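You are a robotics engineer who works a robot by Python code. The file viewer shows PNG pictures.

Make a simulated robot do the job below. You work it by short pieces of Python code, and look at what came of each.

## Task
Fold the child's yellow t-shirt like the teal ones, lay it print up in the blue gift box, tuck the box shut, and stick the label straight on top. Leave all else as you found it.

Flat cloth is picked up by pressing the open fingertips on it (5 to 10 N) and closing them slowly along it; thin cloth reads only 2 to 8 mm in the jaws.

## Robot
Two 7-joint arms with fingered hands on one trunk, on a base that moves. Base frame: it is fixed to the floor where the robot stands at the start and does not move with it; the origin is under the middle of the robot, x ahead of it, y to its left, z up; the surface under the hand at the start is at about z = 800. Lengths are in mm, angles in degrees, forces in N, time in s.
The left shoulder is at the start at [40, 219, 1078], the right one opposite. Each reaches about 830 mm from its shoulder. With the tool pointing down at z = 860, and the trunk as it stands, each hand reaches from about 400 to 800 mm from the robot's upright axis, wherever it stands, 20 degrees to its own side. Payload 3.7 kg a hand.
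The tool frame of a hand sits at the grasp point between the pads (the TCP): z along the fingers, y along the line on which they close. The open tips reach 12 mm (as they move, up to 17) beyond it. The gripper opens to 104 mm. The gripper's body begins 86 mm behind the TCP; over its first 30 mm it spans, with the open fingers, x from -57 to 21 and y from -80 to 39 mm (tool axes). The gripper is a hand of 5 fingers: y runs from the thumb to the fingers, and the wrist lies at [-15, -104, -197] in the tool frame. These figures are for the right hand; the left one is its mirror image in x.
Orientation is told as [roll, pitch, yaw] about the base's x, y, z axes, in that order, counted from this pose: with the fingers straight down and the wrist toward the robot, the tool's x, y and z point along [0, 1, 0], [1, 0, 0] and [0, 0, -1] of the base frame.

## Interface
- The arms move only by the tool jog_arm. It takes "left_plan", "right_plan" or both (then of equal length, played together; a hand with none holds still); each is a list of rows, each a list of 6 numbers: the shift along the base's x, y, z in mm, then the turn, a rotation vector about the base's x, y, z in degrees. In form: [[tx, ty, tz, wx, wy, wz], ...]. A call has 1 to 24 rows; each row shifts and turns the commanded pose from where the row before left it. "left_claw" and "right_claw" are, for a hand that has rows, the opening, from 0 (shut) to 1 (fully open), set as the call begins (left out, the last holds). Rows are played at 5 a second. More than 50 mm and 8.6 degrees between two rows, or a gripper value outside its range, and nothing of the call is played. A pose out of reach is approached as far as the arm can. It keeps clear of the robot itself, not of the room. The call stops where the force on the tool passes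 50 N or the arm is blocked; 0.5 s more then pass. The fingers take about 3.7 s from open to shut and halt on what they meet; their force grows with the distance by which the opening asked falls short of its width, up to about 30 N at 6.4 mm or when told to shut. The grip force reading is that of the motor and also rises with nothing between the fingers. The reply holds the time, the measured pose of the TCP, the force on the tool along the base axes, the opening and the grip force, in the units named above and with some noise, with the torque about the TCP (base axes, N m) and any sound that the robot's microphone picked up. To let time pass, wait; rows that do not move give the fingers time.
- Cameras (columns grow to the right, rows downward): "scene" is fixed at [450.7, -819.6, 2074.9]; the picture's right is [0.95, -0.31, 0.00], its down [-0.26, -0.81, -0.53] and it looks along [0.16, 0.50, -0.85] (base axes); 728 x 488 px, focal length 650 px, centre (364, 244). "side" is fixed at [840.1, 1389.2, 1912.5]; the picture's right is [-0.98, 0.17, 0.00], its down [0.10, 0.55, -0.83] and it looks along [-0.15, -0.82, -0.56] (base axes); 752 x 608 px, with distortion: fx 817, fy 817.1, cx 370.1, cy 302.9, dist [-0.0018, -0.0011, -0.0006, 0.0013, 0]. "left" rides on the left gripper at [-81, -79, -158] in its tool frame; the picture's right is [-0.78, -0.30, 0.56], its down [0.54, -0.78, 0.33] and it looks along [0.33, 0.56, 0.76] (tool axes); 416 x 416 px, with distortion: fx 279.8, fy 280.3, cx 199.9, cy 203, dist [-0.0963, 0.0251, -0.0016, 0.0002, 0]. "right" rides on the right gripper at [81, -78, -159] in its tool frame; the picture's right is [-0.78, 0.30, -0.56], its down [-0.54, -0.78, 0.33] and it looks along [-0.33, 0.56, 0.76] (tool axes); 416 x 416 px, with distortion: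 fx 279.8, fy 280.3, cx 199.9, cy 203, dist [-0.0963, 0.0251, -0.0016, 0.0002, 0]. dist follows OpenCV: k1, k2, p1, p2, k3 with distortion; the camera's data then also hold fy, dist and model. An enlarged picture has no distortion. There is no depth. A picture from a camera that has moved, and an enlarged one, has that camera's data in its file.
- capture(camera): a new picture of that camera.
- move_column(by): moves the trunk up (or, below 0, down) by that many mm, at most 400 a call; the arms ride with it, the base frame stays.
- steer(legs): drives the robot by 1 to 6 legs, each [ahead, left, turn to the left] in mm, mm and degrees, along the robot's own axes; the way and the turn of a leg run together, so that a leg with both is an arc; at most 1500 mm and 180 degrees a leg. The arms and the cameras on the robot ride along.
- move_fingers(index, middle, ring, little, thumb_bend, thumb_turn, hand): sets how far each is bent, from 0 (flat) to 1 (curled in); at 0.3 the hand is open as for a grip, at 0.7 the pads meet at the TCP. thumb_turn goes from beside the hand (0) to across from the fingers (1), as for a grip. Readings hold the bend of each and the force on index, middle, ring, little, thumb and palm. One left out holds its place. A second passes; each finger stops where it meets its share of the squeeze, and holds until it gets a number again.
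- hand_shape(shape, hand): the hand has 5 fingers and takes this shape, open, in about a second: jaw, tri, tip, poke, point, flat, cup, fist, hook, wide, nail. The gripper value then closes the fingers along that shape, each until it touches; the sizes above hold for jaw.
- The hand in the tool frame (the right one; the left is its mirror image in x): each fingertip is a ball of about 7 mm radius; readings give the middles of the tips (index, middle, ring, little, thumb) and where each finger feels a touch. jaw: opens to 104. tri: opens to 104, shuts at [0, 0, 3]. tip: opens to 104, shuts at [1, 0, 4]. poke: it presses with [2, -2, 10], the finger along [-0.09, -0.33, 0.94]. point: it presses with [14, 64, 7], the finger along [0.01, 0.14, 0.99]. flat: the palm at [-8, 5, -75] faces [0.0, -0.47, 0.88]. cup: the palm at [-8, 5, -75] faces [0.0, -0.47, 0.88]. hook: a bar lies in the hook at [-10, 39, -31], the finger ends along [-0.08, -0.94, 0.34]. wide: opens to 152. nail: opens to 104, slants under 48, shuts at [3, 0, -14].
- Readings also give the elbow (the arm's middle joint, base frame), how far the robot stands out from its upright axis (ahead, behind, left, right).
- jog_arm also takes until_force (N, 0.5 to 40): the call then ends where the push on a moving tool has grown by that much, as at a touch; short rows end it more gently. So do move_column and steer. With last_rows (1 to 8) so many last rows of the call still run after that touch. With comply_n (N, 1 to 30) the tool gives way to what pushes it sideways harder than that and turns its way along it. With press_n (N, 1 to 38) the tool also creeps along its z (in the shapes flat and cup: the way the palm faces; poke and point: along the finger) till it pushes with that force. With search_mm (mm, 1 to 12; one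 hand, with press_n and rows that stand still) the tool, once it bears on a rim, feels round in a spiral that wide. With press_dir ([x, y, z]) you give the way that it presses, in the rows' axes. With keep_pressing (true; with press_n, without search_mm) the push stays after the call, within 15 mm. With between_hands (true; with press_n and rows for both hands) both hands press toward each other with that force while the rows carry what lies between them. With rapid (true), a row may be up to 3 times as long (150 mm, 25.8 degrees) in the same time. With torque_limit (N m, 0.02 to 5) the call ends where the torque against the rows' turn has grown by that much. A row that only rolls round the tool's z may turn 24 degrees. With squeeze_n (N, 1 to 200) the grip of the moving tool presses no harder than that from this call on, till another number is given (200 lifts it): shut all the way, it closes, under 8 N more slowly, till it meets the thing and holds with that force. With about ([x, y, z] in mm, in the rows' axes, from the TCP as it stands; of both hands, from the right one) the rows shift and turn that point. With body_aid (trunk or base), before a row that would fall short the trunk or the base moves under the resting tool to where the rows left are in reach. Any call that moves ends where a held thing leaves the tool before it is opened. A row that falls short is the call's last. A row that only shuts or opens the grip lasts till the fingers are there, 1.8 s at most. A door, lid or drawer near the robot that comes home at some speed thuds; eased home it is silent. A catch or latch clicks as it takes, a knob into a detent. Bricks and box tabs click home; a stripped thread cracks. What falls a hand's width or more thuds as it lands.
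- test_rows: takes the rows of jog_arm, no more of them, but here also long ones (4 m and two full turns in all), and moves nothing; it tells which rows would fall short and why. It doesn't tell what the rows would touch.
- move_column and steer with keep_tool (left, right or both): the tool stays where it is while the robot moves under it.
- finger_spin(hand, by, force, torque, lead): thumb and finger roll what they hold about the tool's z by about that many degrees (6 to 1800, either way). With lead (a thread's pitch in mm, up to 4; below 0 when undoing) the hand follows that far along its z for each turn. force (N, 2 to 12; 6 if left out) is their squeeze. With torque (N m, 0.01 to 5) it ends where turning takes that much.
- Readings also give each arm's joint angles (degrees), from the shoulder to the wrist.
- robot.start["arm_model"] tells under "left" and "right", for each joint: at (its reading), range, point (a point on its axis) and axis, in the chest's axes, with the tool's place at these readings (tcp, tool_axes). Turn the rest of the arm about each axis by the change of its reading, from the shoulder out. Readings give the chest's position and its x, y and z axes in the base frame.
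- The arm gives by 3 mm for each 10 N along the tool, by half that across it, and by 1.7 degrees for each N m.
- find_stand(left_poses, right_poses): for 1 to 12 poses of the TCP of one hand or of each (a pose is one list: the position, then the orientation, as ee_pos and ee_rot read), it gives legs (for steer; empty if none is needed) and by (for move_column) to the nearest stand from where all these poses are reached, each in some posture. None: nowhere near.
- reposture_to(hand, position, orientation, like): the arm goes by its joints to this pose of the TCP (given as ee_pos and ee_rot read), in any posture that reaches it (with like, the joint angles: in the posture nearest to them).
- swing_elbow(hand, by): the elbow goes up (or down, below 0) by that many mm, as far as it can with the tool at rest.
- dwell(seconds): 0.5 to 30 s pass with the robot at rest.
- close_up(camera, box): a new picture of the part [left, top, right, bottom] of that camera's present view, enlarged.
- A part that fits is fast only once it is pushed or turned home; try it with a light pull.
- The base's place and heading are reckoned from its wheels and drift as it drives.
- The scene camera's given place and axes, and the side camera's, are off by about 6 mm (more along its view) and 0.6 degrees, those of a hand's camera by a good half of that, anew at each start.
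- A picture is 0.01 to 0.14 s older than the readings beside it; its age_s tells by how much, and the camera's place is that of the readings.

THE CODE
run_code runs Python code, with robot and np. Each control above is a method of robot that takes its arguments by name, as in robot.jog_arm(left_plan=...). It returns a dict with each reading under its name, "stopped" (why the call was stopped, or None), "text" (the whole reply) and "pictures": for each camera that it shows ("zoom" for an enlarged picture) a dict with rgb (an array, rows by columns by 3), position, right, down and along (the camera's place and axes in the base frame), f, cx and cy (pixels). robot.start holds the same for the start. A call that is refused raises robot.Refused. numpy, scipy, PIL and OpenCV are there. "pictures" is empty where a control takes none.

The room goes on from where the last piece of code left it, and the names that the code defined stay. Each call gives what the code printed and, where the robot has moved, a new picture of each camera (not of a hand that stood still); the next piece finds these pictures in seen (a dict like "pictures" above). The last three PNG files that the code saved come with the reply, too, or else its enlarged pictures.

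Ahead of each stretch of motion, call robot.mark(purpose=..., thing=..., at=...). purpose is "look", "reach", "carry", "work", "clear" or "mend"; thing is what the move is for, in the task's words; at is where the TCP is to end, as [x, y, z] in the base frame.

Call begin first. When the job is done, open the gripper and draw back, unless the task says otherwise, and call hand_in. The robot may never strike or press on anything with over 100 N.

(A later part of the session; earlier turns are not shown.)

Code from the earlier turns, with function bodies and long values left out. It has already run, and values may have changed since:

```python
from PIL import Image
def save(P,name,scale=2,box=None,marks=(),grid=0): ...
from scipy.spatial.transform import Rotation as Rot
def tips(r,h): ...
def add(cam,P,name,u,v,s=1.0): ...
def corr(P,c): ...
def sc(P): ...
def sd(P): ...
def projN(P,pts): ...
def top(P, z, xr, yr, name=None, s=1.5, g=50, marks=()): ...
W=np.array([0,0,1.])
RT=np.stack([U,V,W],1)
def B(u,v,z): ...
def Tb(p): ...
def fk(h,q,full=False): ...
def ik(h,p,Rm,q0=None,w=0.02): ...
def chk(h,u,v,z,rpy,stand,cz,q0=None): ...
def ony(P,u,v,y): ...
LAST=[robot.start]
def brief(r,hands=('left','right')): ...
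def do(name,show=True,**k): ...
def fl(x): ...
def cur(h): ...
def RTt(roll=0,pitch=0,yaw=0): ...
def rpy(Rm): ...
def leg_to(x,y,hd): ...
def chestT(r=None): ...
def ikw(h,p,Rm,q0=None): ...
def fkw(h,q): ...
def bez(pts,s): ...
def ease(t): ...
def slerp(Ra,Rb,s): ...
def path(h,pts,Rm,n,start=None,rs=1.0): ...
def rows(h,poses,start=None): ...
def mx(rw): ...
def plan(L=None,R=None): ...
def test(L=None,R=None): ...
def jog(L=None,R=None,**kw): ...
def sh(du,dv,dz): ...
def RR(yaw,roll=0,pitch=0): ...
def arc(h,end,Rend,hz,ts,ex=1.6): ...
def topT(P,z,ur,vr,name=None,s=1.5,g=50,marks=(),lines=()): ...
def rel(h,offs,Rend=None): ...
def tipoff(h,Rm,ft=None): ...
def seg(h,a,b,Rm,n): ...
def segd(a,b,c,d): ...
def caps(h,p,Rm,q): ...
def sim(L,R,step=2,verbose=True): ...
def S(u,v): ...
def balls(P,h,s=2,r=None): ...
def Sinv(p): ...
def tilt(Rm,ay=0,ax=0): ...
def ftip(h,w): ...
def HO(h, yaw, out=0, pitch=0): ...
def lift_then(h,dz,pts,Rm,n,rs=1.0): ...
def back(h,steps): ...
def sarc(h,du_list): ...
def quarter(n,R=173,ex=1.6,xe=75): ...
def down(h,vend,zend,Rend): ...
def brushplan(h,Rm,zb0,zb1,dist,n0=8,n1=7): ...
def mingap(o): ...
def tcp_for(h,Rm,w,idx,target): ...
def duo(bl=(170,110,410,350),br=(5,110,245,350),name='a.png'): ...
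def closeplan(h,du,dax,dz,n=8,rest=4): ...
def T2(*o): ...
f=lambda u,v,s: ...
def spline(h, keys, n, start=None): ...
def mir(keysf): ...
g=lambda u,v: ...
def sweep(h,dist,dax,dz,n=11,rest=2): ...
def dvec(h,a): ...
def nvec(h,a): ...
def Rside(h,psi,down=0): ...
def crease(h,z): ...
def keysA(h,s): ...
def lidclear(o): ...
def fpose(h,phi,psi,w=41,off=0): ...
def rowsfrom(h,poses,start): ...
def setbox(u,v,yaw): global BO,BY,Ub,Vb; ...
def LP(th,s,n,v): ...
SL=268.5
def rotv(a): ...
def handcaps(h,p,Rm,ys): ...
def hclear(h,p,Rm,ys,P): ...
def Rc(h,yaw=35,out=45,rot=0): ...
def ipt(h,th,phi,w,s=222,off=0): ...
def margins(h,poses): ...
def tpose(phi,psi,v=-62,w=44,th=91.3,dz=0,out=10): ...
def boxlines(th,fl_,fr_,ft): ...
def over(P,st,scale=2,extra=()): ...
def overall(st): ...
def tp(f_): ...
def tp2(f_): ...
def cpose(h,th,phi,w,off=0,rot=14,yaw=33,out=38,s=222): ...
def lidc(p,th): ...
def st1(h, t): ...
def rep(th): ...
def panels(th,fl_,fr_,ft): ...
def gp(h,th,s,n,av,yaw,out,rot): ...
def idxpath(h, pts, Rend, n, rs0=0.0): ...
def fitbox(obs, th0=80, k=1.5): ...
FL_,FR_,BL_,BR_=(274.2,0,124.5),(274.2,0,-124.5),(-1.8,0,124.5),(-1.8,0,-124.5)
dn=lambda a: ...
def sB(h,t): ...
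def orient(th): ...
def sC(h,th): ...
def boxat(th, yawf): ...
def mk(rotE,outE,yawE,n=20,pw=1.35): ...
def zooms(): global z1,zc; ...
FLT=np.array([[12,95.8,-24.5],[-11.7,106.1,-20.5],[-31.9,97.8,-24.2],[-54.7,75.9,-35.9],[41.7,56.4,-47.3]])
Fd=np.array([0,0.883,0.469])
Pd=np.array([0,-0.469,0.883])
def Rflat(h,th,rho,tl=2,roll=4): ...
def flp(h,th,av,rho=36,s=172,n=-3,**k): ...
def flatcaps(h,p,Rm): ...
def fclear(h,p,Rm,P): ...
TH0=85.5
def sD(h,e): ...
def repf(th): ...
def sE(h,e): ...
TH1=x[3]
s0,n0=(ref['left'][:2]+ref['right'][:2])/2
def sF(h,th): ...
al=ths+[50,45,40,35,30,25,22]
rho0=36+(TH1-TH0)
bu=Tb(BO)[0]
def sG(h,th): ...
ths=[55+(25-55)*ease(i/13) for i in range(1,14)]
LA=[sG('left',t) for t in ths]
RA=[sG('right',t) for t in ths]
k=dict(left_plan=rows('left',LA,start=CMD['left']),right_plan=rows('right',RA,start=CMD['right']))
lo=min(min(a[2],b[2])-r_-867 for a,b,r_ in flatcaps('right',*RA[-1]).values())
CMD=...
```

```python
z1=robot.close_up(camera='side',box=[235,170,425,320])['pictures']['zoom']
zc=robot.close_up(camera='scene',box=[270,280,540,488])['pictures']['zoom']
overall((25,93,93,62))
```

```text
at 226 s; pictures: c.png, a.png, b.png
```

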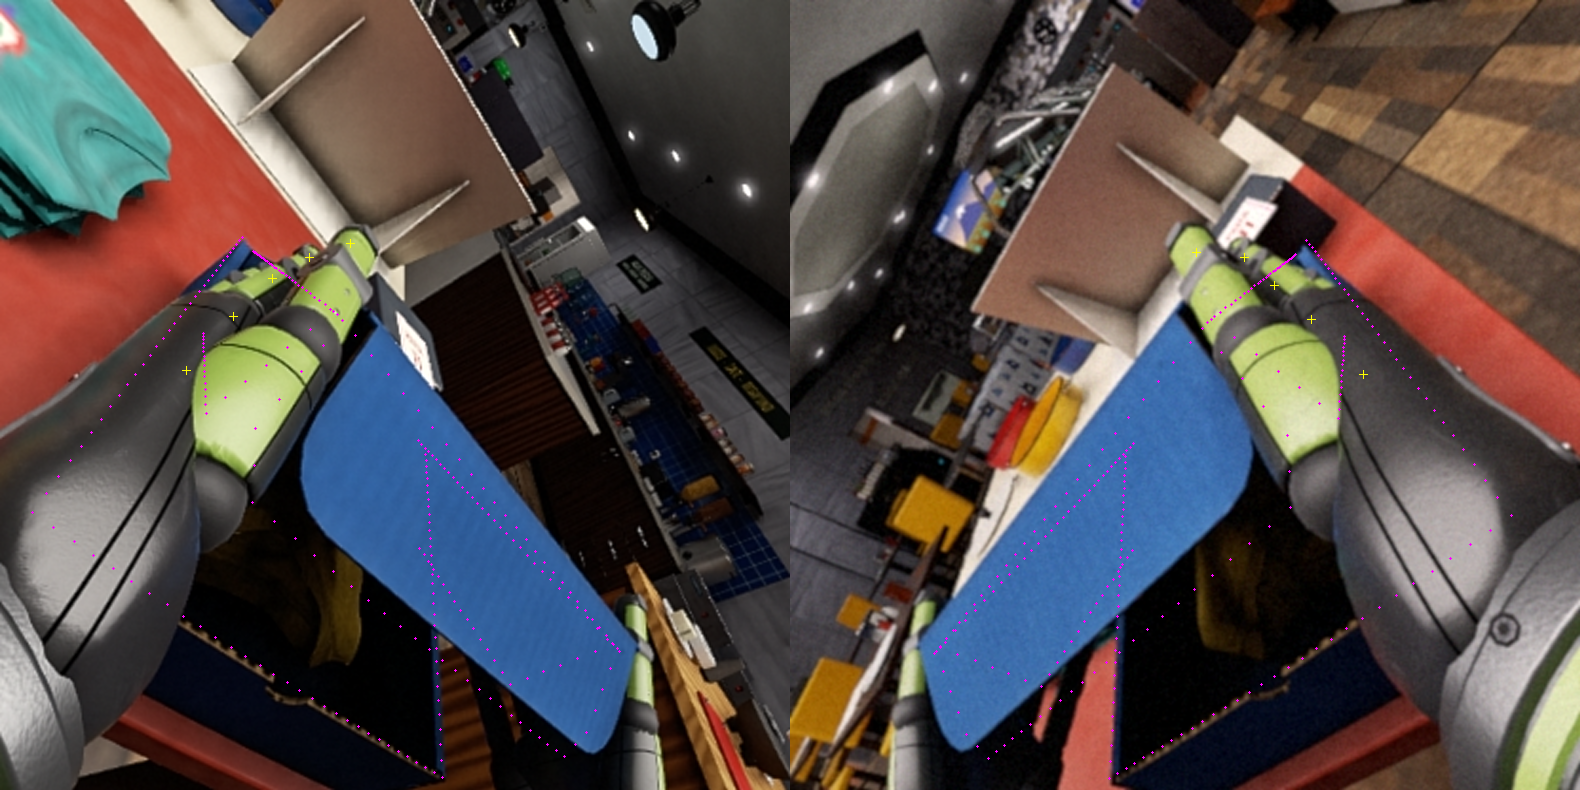

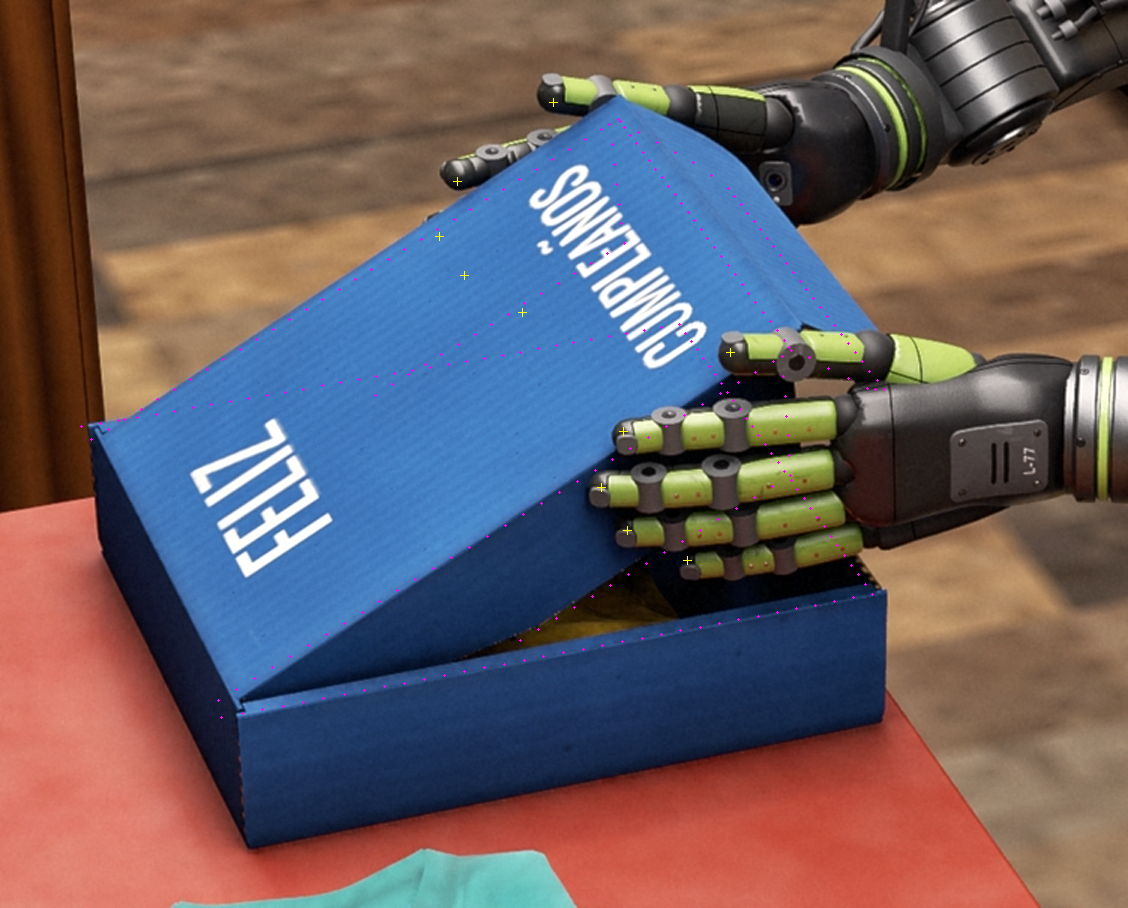

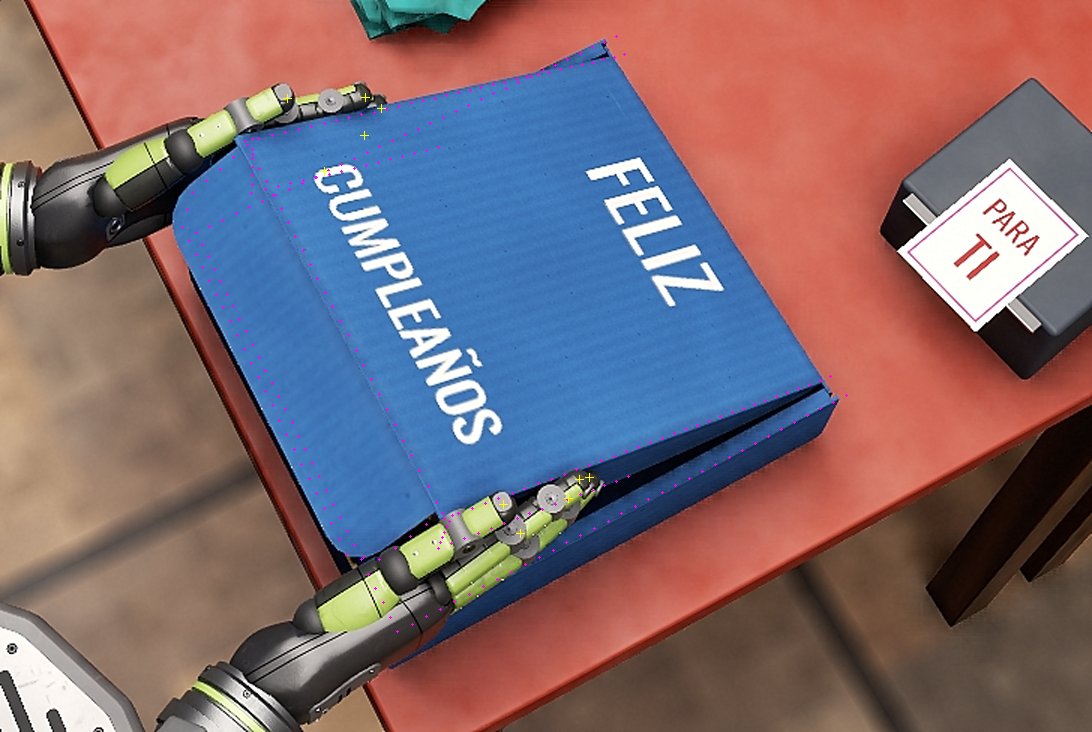

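```python
A,C=sd(z1),sc(zc)
x=fitbox([(A,886,592,'b',FL_),(A,248,848,'b',dn(BL_)),(A,883,722,'b',dn(FL_)),(A,89,426,'b',BR_),(C,606,39,'b',BL_),(C,839,400,'b',BR_),(A,617,97,'l',(268.5,1.5,-111.7)),(C,237,134,'l',(268.5,1.5,111.7)),(C,437,513,'l',(268.5,1.5,-111.7))],26)
TH2=x[3];B2=tuple(x[:3])
Image.fromarray(np.hstack([over(seen[h],(TH2,93,93,56),1.9) for h in('left','right')])).save('c.png')
Image.fromarray(over(sc(zc),(TH2,93,93,56),1.5)).save('b.png')
zl=robot.close_up(camera='side',box=[158,222,238,302])['pictures']['zoom'];save(zl,'a.png',1.4,grid=50)
```

```text
[ 233.7 -708.2    0.2   26.8] [ 0.1 -0.5 -0.6  0.2  1.  -0.5  2.8 -0.5  0.4  0.1 -1.5 -1.3  1.8  1.8  2.8  0.5  3.8 -0.1  0. ]
at 226 s; pictures: c.png, b.png, a.png
```

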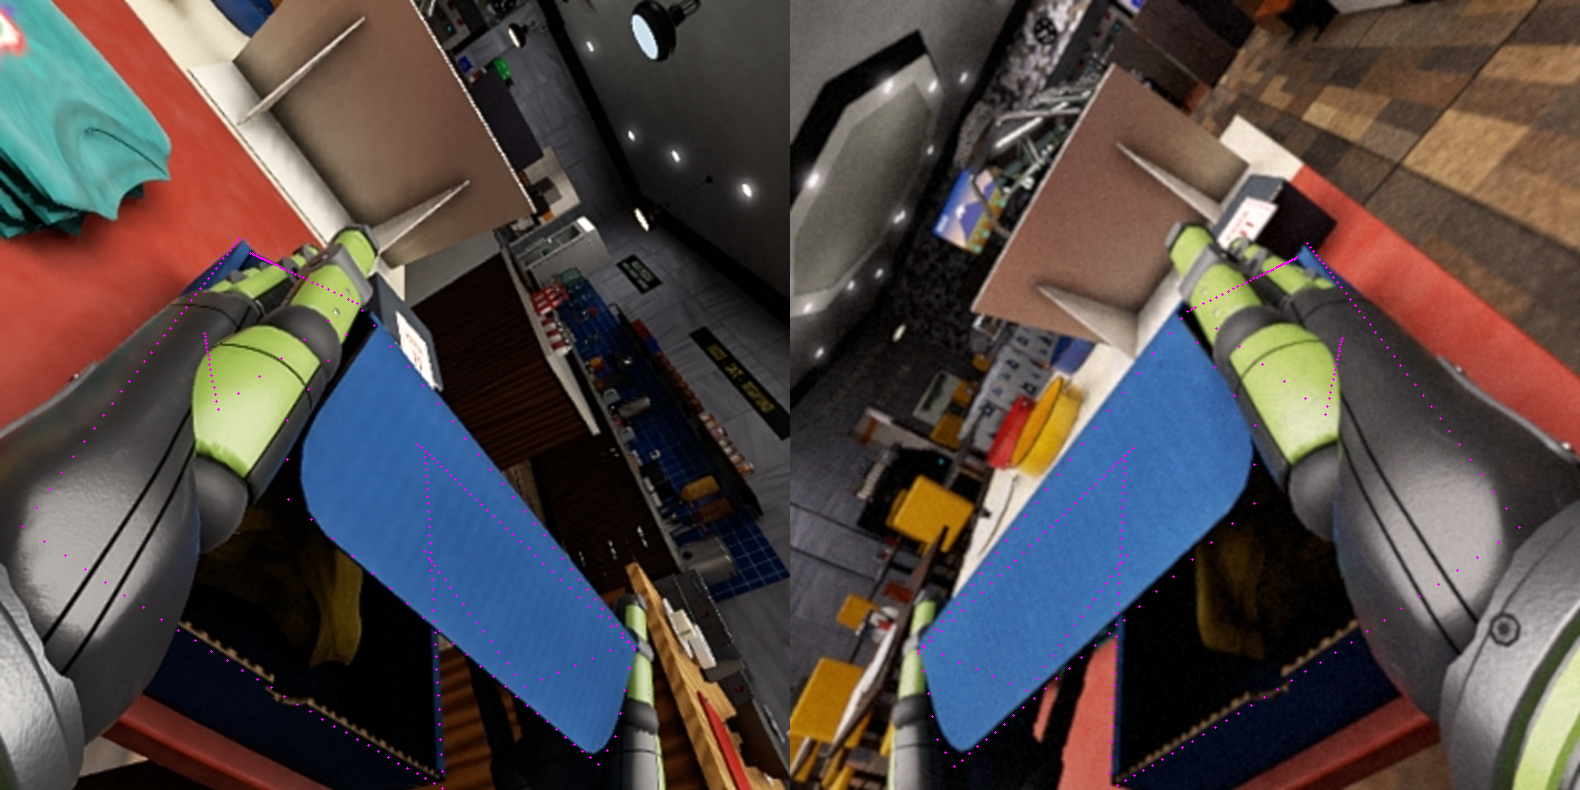

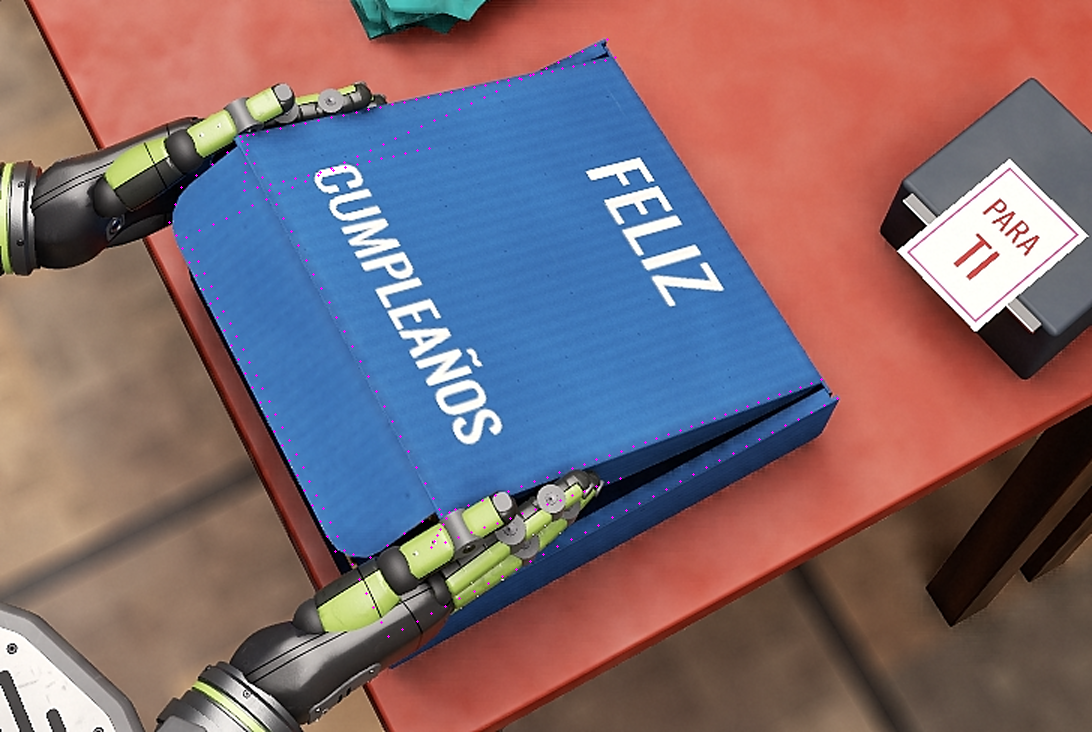

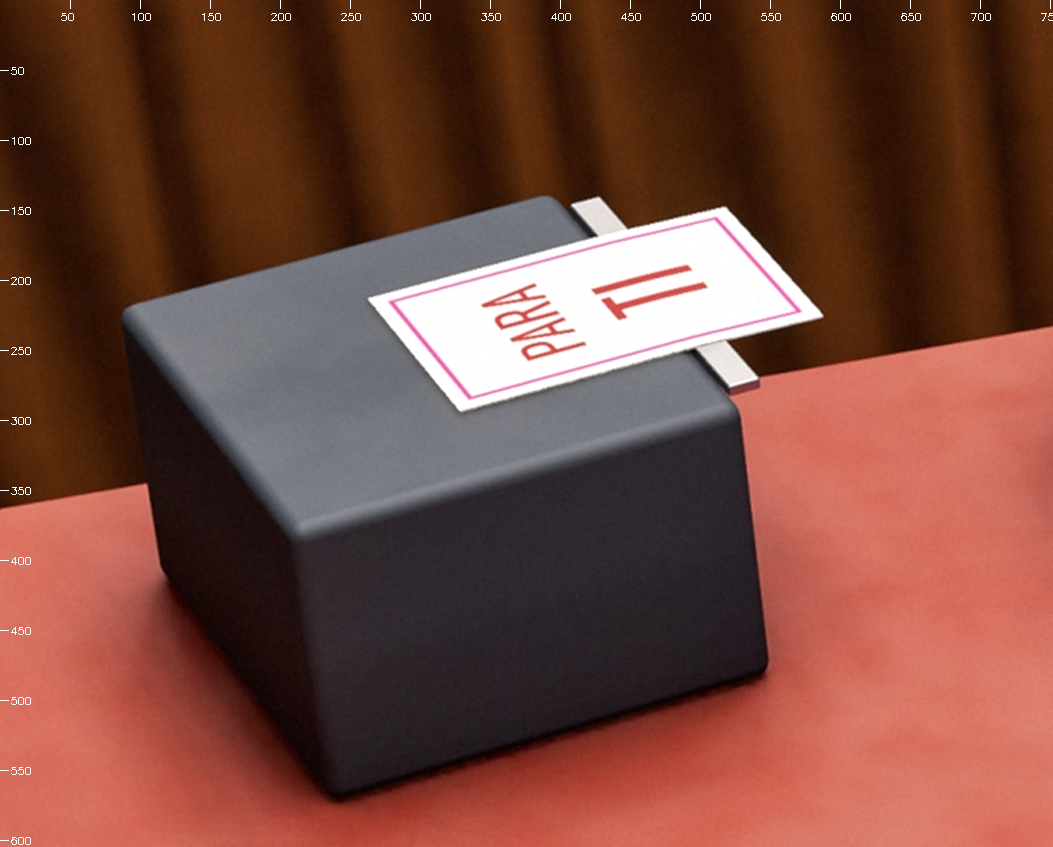

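```python
setbox(233.7,-709,0.2)
def Rfp(f,p):
    f=f/np.linalg.norm(f);p=p-f*(p@f);p/=np.linalg.norm(p);Fw=np.stack([np.cross(f,p),f,p],1);Ft=np.stack([np.cross(Fd,Pd),Fd,Pd],1);Ft/=np.linalg.norm(Ft,axis=0);return Fw@Ft.T
def brace(up=0,sl=45,sw=35,v=-12):
    a,b=np.radians(sl),np.radians(sw);q=Ub*np.cos(a)-W*np.sin(a);p=-Ub*np.sin(a)-W*np.cos(a)
    Rm=Rfp(q*np.cos(b)+Vb*np.sin(b),p);E=LP(0,-1.8,0.5,v)
    return (E+q*14-p*7.5+W*up-Rm@FLT[2],Rm)     # ring tip 14 mm beyond the edge
TT=np.array([0,-34.5,3.]);BETA=37
def tk(th,phi,w,off=0,v=0,beta=None):
    a=np.radians(phi);g=8.5+off;Rm=rotv(th-(beta or BETA))@RTt(yaw=BY)
    return (LP(th,SL+w*np.cos(a)+g*np.sin(a),-w*np.sin(a)+g*np.cos(a),v)-Rm@TT,Rm)
pL,RL=tk(TH2,55,40,8);pW=pL-RL[:,2]*38
pR,RRb=brace(22)
print(np.round(Tb(pW)),np.round(Tb(pR)),np.round([lidc(pR+RRb@t,0) for t in FLT]))
for h,Rm in(('left',RL),('right',RRb)): print(h,np.degrees(np.linalg.norm(Rot.from_matrix(Rm@cur(h)[1].T).as_rotvec())),np.round(Tb(cur(h)[0])))
cl,cr=Tb(cur('left')[0]),Tb(cur('right')[0]);Ra,Rb=cur('left')[1],cur('right')[1]
LA=spline('left',[(cl+[0,24,2],Ra),(cl+[-14,42,50],slerp(Ra,RL,0.22)),((cl+Tb(pW))/2+[-20,22,45],slerp(Ra,RL,0.62)),(Tb(pW),RL)],22)
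RA=spline('right',[(cr+[0,-24,2],Rb),(cr+[30,-45,40],slerp(Rb,RRb,0.25)),((cr+Tb(pR))/2+[20,-35,45],slerp(Rb,RRb,0.65)),(Tb(pR),RRb)],22)
for th in (TH2,36):
    PP=panels(th,87,87,55)
    print([fclear('left',p,Rm,PP) for p,Rm in LA[1::2]]);print([fclear('right',p,Rm,PP) for p,Rm in RA[1::2]])
def caps(h,p,Rm,q):
    m=1 if h=='right' else -1;T=lambda x,y,z:p+Rm@np.array([m*x,y,z]);_,_,pts=fkw(h,q)
    C={'fing':(T(-15,25,-10),T(-15,30,-70),32),'thumb':(T(0,-25,0),T(0,-55,-95),18)} if SHAPE[h]=='jaw' else {'fing':(T(-30,95,-25),T(-25,10,-80),28),'thumb':(T(35,60,-45),T(10,-10,-90),20)}
    C.update({'palm':(T(-15,5,-90),T(-15,-70,-160),42),'wrist':(T(-15,-104,-197),pts[5],48),'cam':(T(81,-78,-159),T(81,-78,-159),25),'fore':(pts[5],pts[3],48),'upper':(pts[3],pts[1],55)});return C
SHAPE={'left':'flat','right':'flat'}
o=sim(LA,RA,step=2)
SHAPE['left']='jaw'
ex=[tk(TH2,55,40,8),tk(TH2,103,34),tk(16,103,34),tk(9,103,34),tk(0,103,34,15)]
o=sim(LA[1::3]+ex,RA[1::3]+[brace(0)]*5,step=1)
t=test(LA,RA)
```

```text
[ -22. -710. 1030.] [ 147. -738.  894.] [[  2.  36.  23.]
 [-15.  21.  10.]
 [-17.  18. -12.]
 [-12.  23. -45.]
 [ 40.  76.  21.]]
left 94.04570537270351 [  -5. -659.  953.]
right 92.94271003180843 [  -6. -759.  954.]
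[(10.2, 'f3'), (23.4, 'f3'), (36.2, 'f2'), (47.1, 'f2'), (50.8, 'f3'), (51.2, 'f3'), (59.5, 'f3'), (71.8, 'f3'), (83.6, 'f3'), (91.1, 'f3'), (89.8, 't')]
[(11.6, 'f3'), (23.6, 'f2'), (33.8, 'f2'), (40.0, 'f3'), (40.7, 'f3'), (41.9, 'f3'), (43.8, 'f3'), (40.7, 'f3'), (32.8, 'f3'), (23.6, 'f2'), (15.3, 'f2')]
[(9.8, 'f2'), (21.8, 't'), (25.3, 't'), (34.3, 'f0'), (32.1, 'f1'), (25.2, 'f2'), (21.6, 'f3'), (29.3, 'f3'), (41.0, 'f3'), (48.4, 'f3'), (49.0, 't')]
[(11.6, 'f2'), (22.2, 'f2'), (27.7, 'f1'), (28.8, 'f2'), (28.6, 'f3'), (26.5, 'f3'), (31.2, 'f3'), (32.2, 'f3'), (27.8, 'f3'), (21.6, 'f3'), (15.3, 'f2')]
1  l [  -5. -641.  954.] e0 m23 r [  -6. -780.  955.] e0 m22 gap 212 ('fing', 'fing')
3  l [  -6. -630.  960.] e0 m20 r [  -3. -793.  964.] e0 m20 gap 236 ('fing', 'fing')
5  l [ -12. -621.  979.] e0 m13 r [  11. -802.  986.] e0 m18 gap 252 ('fing', 'fing')
7  l [ -19. -617. 1002.] e0 m6 r [  30. -804.  994.] e0 m21 gap 249 ('thumb', 'thumb')
9  l [ -25. -624. 1017.] e3 m1 r [  55. -798.  987.] e0 m29 gap 219 ('thumb', 'thumb')
11  l [ -31. -642. 1031.] e16 m1 r [  81. -788.  975.] e0 m39 gap 186 ('thumb', 'thumb')
13  l [ -34. -662. 1037.] e11 m1 r [ 101. -778.  961.] e0 m48 gap 153 ('thumb', 'cam')
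15  l [ -33. -677. 1037.] e0 m2 r [ 118. -767.  942.] e0 m57 gap 100 ('thumb', 'cam')
17  l [ -29. -691. 1035.] e0 m7 r [ 132. -755.  923.] e0 m56 gap 59 ('thumb', 'cam')
19  l [ -25. -702. 1033.] e0 m13 r [ 141. -745.  906.] e0 m50 gap 36 ('thumb', 'cam')
21  l [ -22. -710. 1030.] e0 m17 r [ 147. -738.  894.] e0 m46 gap 31 ('thumb', 'cam')
0  l [  -5. -641.  954.] e0 m23 r [  -6. -780.  955.] e0 m22 gap 149 ('thumb', 'palm')
1  l [  -8. -625.  968.] e0 m17 r [   3. -798.  975.] e0 m19 gap 188 ('thumb', 'palm')
2  l [ -19. -617. 1002.] e0 m6 r [  30. -804.  994.] e0 m21 gap 213 ('thumb', 'palm')
3  l [ -28. -632. 1025.] e10 m1 r [  68. -793.  981.] e0 m33 gap 191 ('fing', 'thumb')
4  l [ -34. -662. 1037.] e11 m1 r [ 101. -778.  961.] e0 m48 gap 166 ('fing', 'thumb')
5  l [ -31. -684. 1036.] e0 m4 r [ 125. -761.  933.] e0 m58 gap 121 ('fing', 'cam')
6  l [ -25. -702. 1033.] e0 m13 r [ 141. -745.  906.] e0 m49 gap 79 ('fing', 'cam')
7  l [ -16. -710.  993.] e0 m18 r [ 147. -738.  872.] e0 m44 gap 61 ('fing', 'cam')
8  l [  11. -710.  966.] e0 m24 r [ 147. -738.  872.] e0 m44 gap 42 ('fing', 'cam')
9  l [  -4. -710.  923.] e0 m16 r [ 147. -738.  872.] e0 m44 gap 79 ('fing', 'cam')
10  l [  -9. -710.  893.] e0 m10 r [ 147. -738.  872.] e0 m44 gap 105 ('fing', 'cam')
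11  l [ -24. -710.  852.] e0 m15 r [ 147. -738.  872.] e0 m44 gap 151 ('fing', 'palm')
{'left_plan': (np.float64(13.2), np.float64(6.4)), 'right_plan': (np.float64(15.1), np.float64(6.8))}
left hand would fall short: row 11, 12, 13, 14 (row 11: joint 4 at its end (1 is at the shoulder); short by 11.0 mm and 6.0 degrees; another posture of the arm reaches the last pose; with body_aid the robot looks for a place from which the rows are in reach)
left fingertips at the last pose, as now bent (base frame): [[637.0, -413.0, 1066.0], [644.0, -390.0, 1064.0], [630.0, -370.0, 1066.0], [603.0, -352.0, 1075.0], [601.0, -449.0, 1084.0]]
right fingertips at the last pose, as now bent (base frame): [[792.0, -340.0, 899.0], [807.0, -351.0, 882.0], [815.0, -374.0, 879.0], [816.0, -407.0, 886.0], [756.0, -350.0, 938.0]]
at 226 s; pictures: scene, side
```

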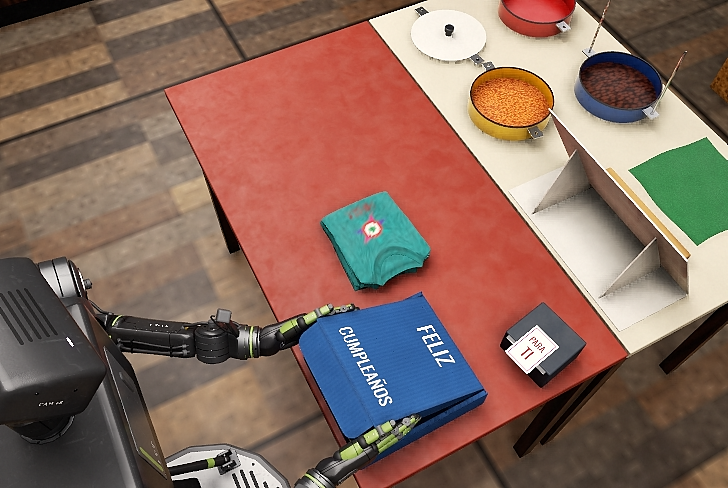

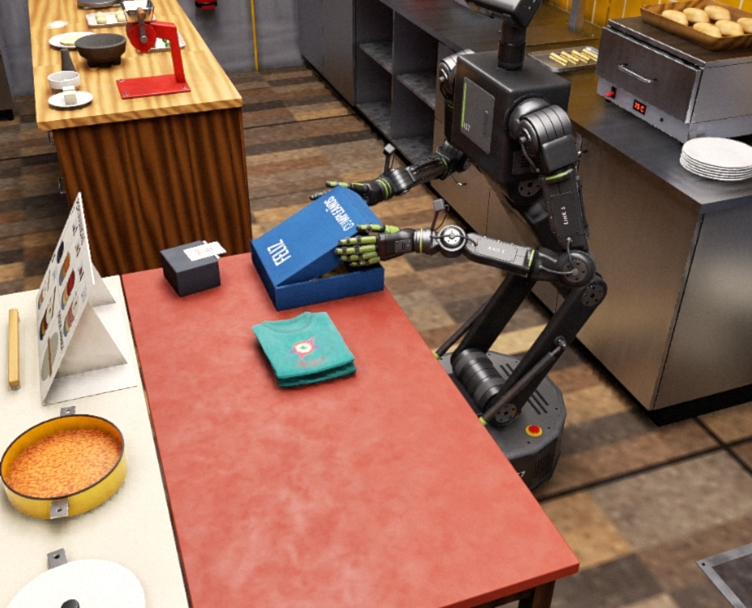

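```python
SHAPE['left']='flat';pR,RRb=brace(14)
LA=spline('left',[(cl+[2,24,2],Ra),(cl+[16,36,48],slerp(Ra,RL,0.25)),((cl+Tb(pW))/2+[16,14,45],slerp(Ra,RL,0.68)),(Tb(pW),RL)],20)
RA=spline('right',[(cr+[0,-24,2],Rb),(cr+[32,-42,32],slerp(Rb,RRb,0.25)),((cr+Tb(pR))/2+[20,-30,45],slerp(Rb,RRb,0.65)),(Tb(pR),RRb)],20)
for th in (TH2,34):
    PP=panels(th,87,87,55)
    print([fclear('left',p,Rm,PP)[0] for p,Rm in LA[1::2]]);print([fclear('right',p,Rm,PP)[0] for p,Rm in RA[1::2]])
print(mingap(sim(LA,RA,step=1,verbose=False)),margins('left',LA)[0])
t=test(LA,RA)
if 'every row is in reach' in t['text']:
    robot.mark(purpose="reach",thing="tuck flap and back edge of the blue gift box",at=fl(pW))
    k=dict(left_plan=rows('left',LA,start=CMD['left']),right_plan=rows('right',RA,start=CMD['right']))
    r=do('jog_arm',**k);CMD={'left':LA[-1],'right':RA[-1]}
```

```text
[11.8, 24.6, 36.3, 49.0, 57.0, 70.0, 83.9, 92.4, 95.2, 89.8]
[13.1, 24.0, 34.0, 34.7, 34.9, 40.0, 38.4, 29.5, 18.3, 9.7]
[11.5, 20.5, 26.5, 37.4, 37.1, 39.5, 50.4, 58.9, 61.7, 57.5]
[12.9, 21.8, 25.8, 27.4, 23.2, 29.4, 31.3, 25.7, 16.9, 9.7]
27.949081556763005 [(0, 23), (0, 23), (0, 22), (0, 20), (0, 17), (0, 14), (0, 11), (0, 8), (0, 6), (0, 4), (0, 4), (0, 4), (0, 5), (0, 7), (0, 9), (0, 11), (0, 12), (0, 14), (0, 15), (0, 17)]
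{'left_plan': (np.float64(13.2), np.float64(7.1)), 'right_plan': (np.float64(15.9), np.float64(7.5))}
every row is in reach
left fingertips at the last pose, as now bent (base frame): [[637.0, -413.0, 1066.0], [644.0, -391.0, 1064.0], [630.0, -370.0, 1066.0], [603.0, -352.0, 1075.0], [601.0, -449.0, 1084.0]]
right fingertips at the last pose, as now bent (base frame): [[792.0, -340.0, 891.0], [807.0, -351.0, 874.0], [815.0, -374.0, 871.0], [816.0, -406.0, 879.0], [755.0, -350.0, 930.0]]
t 230.4 stopped None
  left T [ -21.5 -710.5 1029.3] rpy [-0.1 -9.9  0.2] F [-0.1 -0.8  0. ] w 0.0 g 0.0 ff [0.0, 0.0, 0.1, 0.0, 0.0, 0.0] q [  75.   14.  -78.  128.   34. -116.   93.]
  right T [ 146.8 -738.8  885.3] rpy [24.7 10.5 31. ] F [-0.  -0.1  0. ] w 0.0 g 0.1 ff [0.0, 0.0, 0.1, 0.0, 0.0, 0.0] q [ 102.   11. -147.   67.   -3.   26.  155.]
  > left joints allow a turn about the tool's z of: [260.0, -70.0]
  > right joints allow a turn about the tool's z of: [0.0, -50.0]
at 230 s; pictures: scene, right, left, side
```

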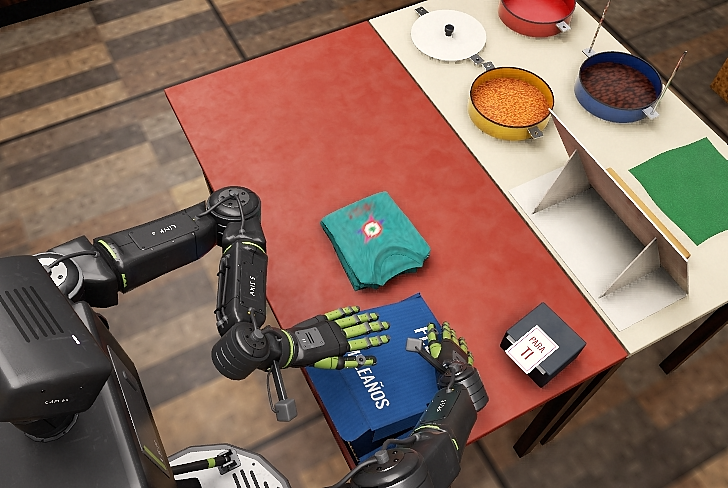

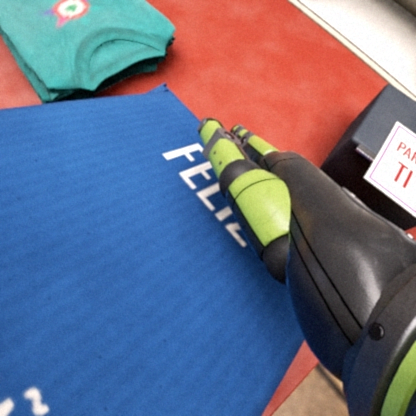

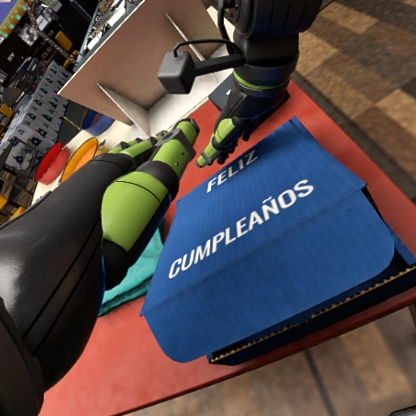

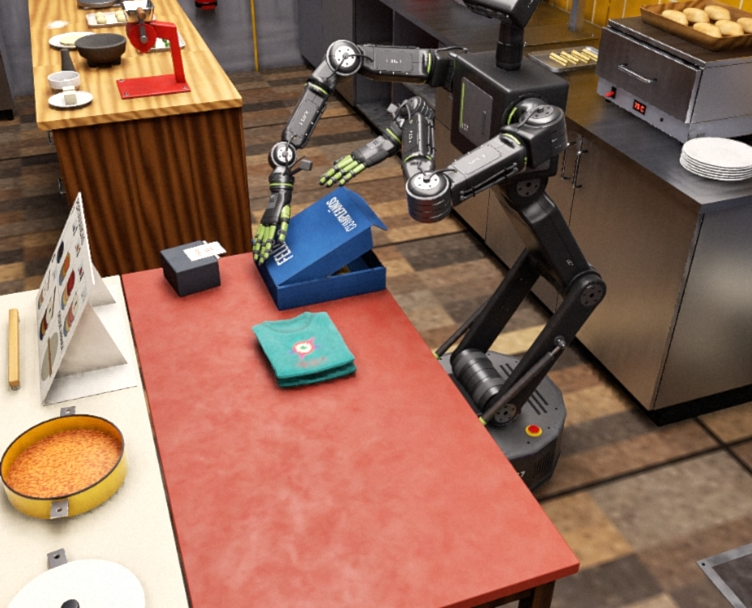

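```python
z1=robot.close_up(camera='side',box=[225,150,425,320])['pictures']['zoom']
zc=robot.close_up(camera='scene',box=[270,270,550,488])['pictures']['zoom']
overall((TH2,87,87,55))
```

```text
at 230 s; pictures: c.png, a.png, b.png
```

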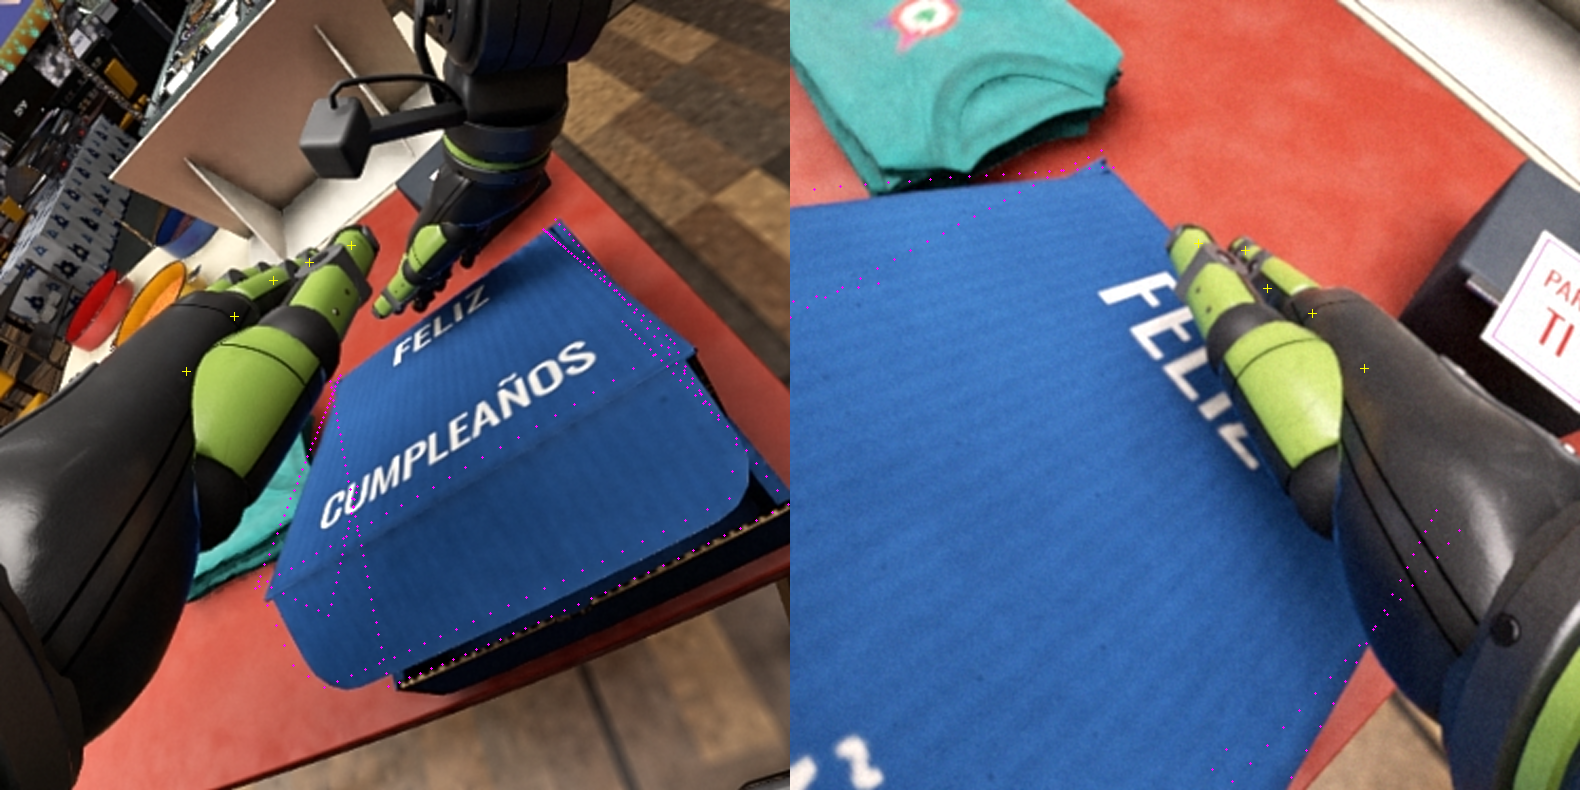

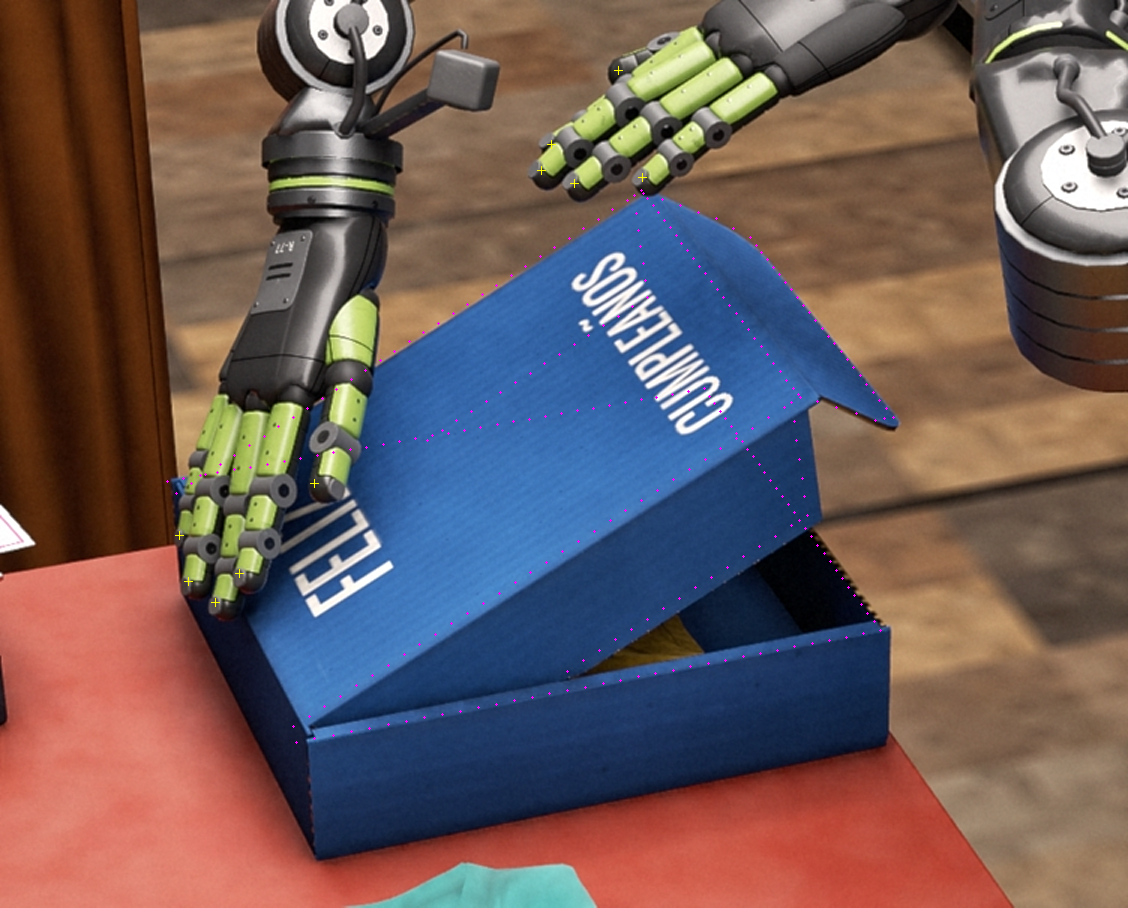

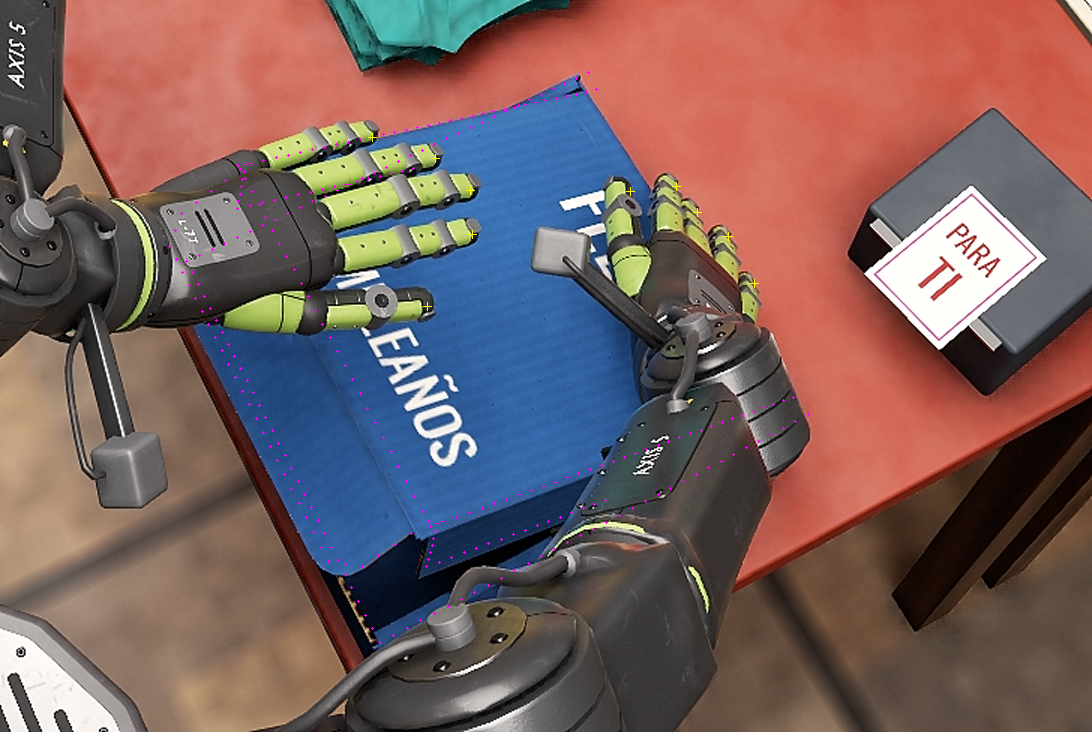

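```python
A,C=sd(z1),sc(zc)
x=fitbox([(A,889,627,'b',FL_),(A,316,859,'b',dn(BL_)),(A,887,744,'b',dn(FL_)),(A,172,480,'b',BR_),(C,578,75,'b',BL_),(A,815,398,'l',(268.5,1.5,111.7)),(A,647,194,'l',(268.5,1.5,-111.7)),(C,414,535,'l',(268.5,1.5,-111.7))],27)
TH2=x[3]
robot.mark(purpose="reach",thing="tuck flap of the blue gift box",at=fl(tk(TH2,55,40,8)[0]))
r=do('hand_shape',shape='jaw',hand='left');SHAPE['left']='jaw'
print(r['left_fingertips'])
```

```text
[ 229.1 -708.6    0.5   25.7] [ 0.5 -0.1  0.6  0.5  0.8 -0.2  1.6  0.1  1.3 -0.  -1.1  1.3  3.3  0.1  4.9 -0.2 -0. ]
t 231.3 stopped None
  left T [ -21.4 -710.5 1029.2] rpy [-0.2 -9.8  0.2] F [-0.3 -0.8  0.3] w 99.9 g 0.1 ff [0.1, 0.0, 0.0, 0.1, 0.0, 0.0] q [  75.   14.  -78.  128.   34. -116.   93.]
  right T [ 146.5 -738.6  885.1] rpy [24.7 10.5 31.1] F [-0.  -0.2  0. ] w 0.0 g 0.1 ff [0.0, 0.0, 0.0, 0.0, 0.0, 0.0] q [ 102.   11. -147.   67.   -3.   26.  155.]
[[-6.0, 61.0, 1.3], [11.2, 60.9, 4.2], [27.9, 66.9, -2.1], [44.7, 61.0, -20.8], [-9.9, -51.1, 3.8]]
at 231 s; pictures: scene, left, side
```

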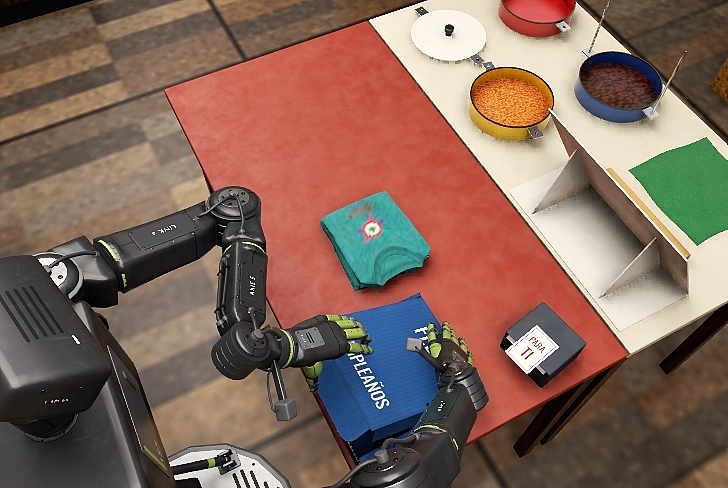

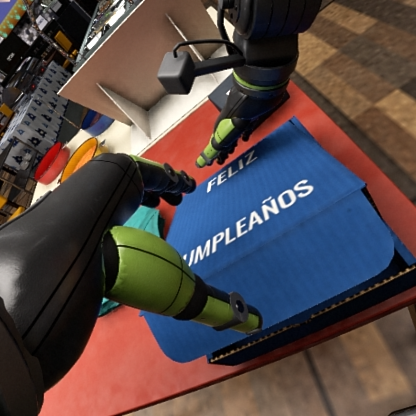

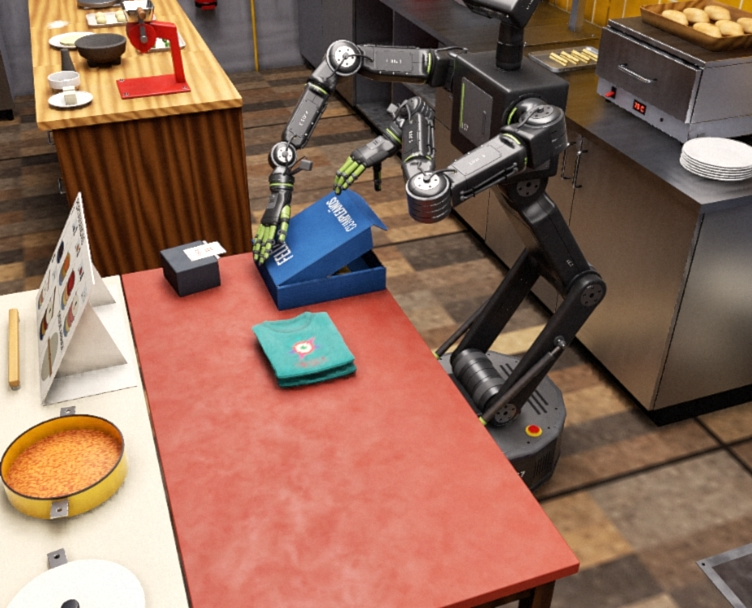

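```python
SL=270;TH2=26.2;setbox(229.1,-709.3,0.4)
pL,RL=tk(TH2,55,40,5);pR,RRb=brace(-7)
n=9
LA=path('left',[pL],RL,n);RA=path('right',[brace(6)[0],pR],RRb,n)
r=jog(LA,RA,left_claw=0.51,until_force=8)
CMD={'left':LA[-1],'right':RA[-1]}
def repk(th):
    r=LAST[0]
    for h,t_ in(('left',th),('right',0)):
        p,Rm=cur(h);print(h,np.round([lidc(t,t_) for t in tips(r,h)],1).tolist(),'defl',np.round((p-CMD[h][0])@RT,1))
        print('   touch',[None if t is None else np.round(lidc(p+Rm@np.array(t),t_)).tolist() for t in (r.get(h+'_touch') or [])])
repk(TH2);print(r['left_fingertips'])
```

```text
t 233.8 stopped None
  left T [ -22.2 -711.4  988.7] rpy [ -0.2 -10.9   0.1] F [ 0.1 -1.   0.2] w 52.5 g 0.1 ff [0.0, 0.1, 0.0, 0.1, 0.0, 0.0] q [  84.   15.  -95.  128.   36. -105.  107.]
  right T [ 143.6 -739.1  866.4] rpy [24.2  9.8 31.3] F [ 2.  -0.2  3.2] w 0.0 g 0.0 ff [0.5, 3.5, 0.0, 0.1, 0.0, 0.0] q [ 100.   12. -146.   67.   -4.   24.  154.]
  > left joints allow a turn about the tool's z of: [270.0, -60.0]
  > right joints allow a turn about the tool's z of: [0.0, -40.0]
left [[250.5, 14.5, -5.9], [251.7, 16.0, 10.6], [251.2, 18.1, 27.4], [257.9, 29.7, 42.8], [304.3, -24.6, 0.7]] defl [-0.8 -0.3  0.5]
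   touch []
right [[-0.1, 9.9, 23.2], [-15.9, -5.7, 10.8], [-18.6, -8.5, -12.1], [-13.5, -4.1, -45.9], [38.4, 48.8, 19.2]] defl [ 1.3 -0.3  1.7]
   touch [[2.0, 4.0, 23.0], [-4.0, 2.0, 1.0], None, None, None]
[[-5.4, 32.7, 4.4], [11.1, 32.6, 2.4], [27.9, 34.2, 1.0], [43.2, 35.8, -12.4], [0.9, -33.8, 3.1]]
at 234 s; pictures: scene, right, left, side
```

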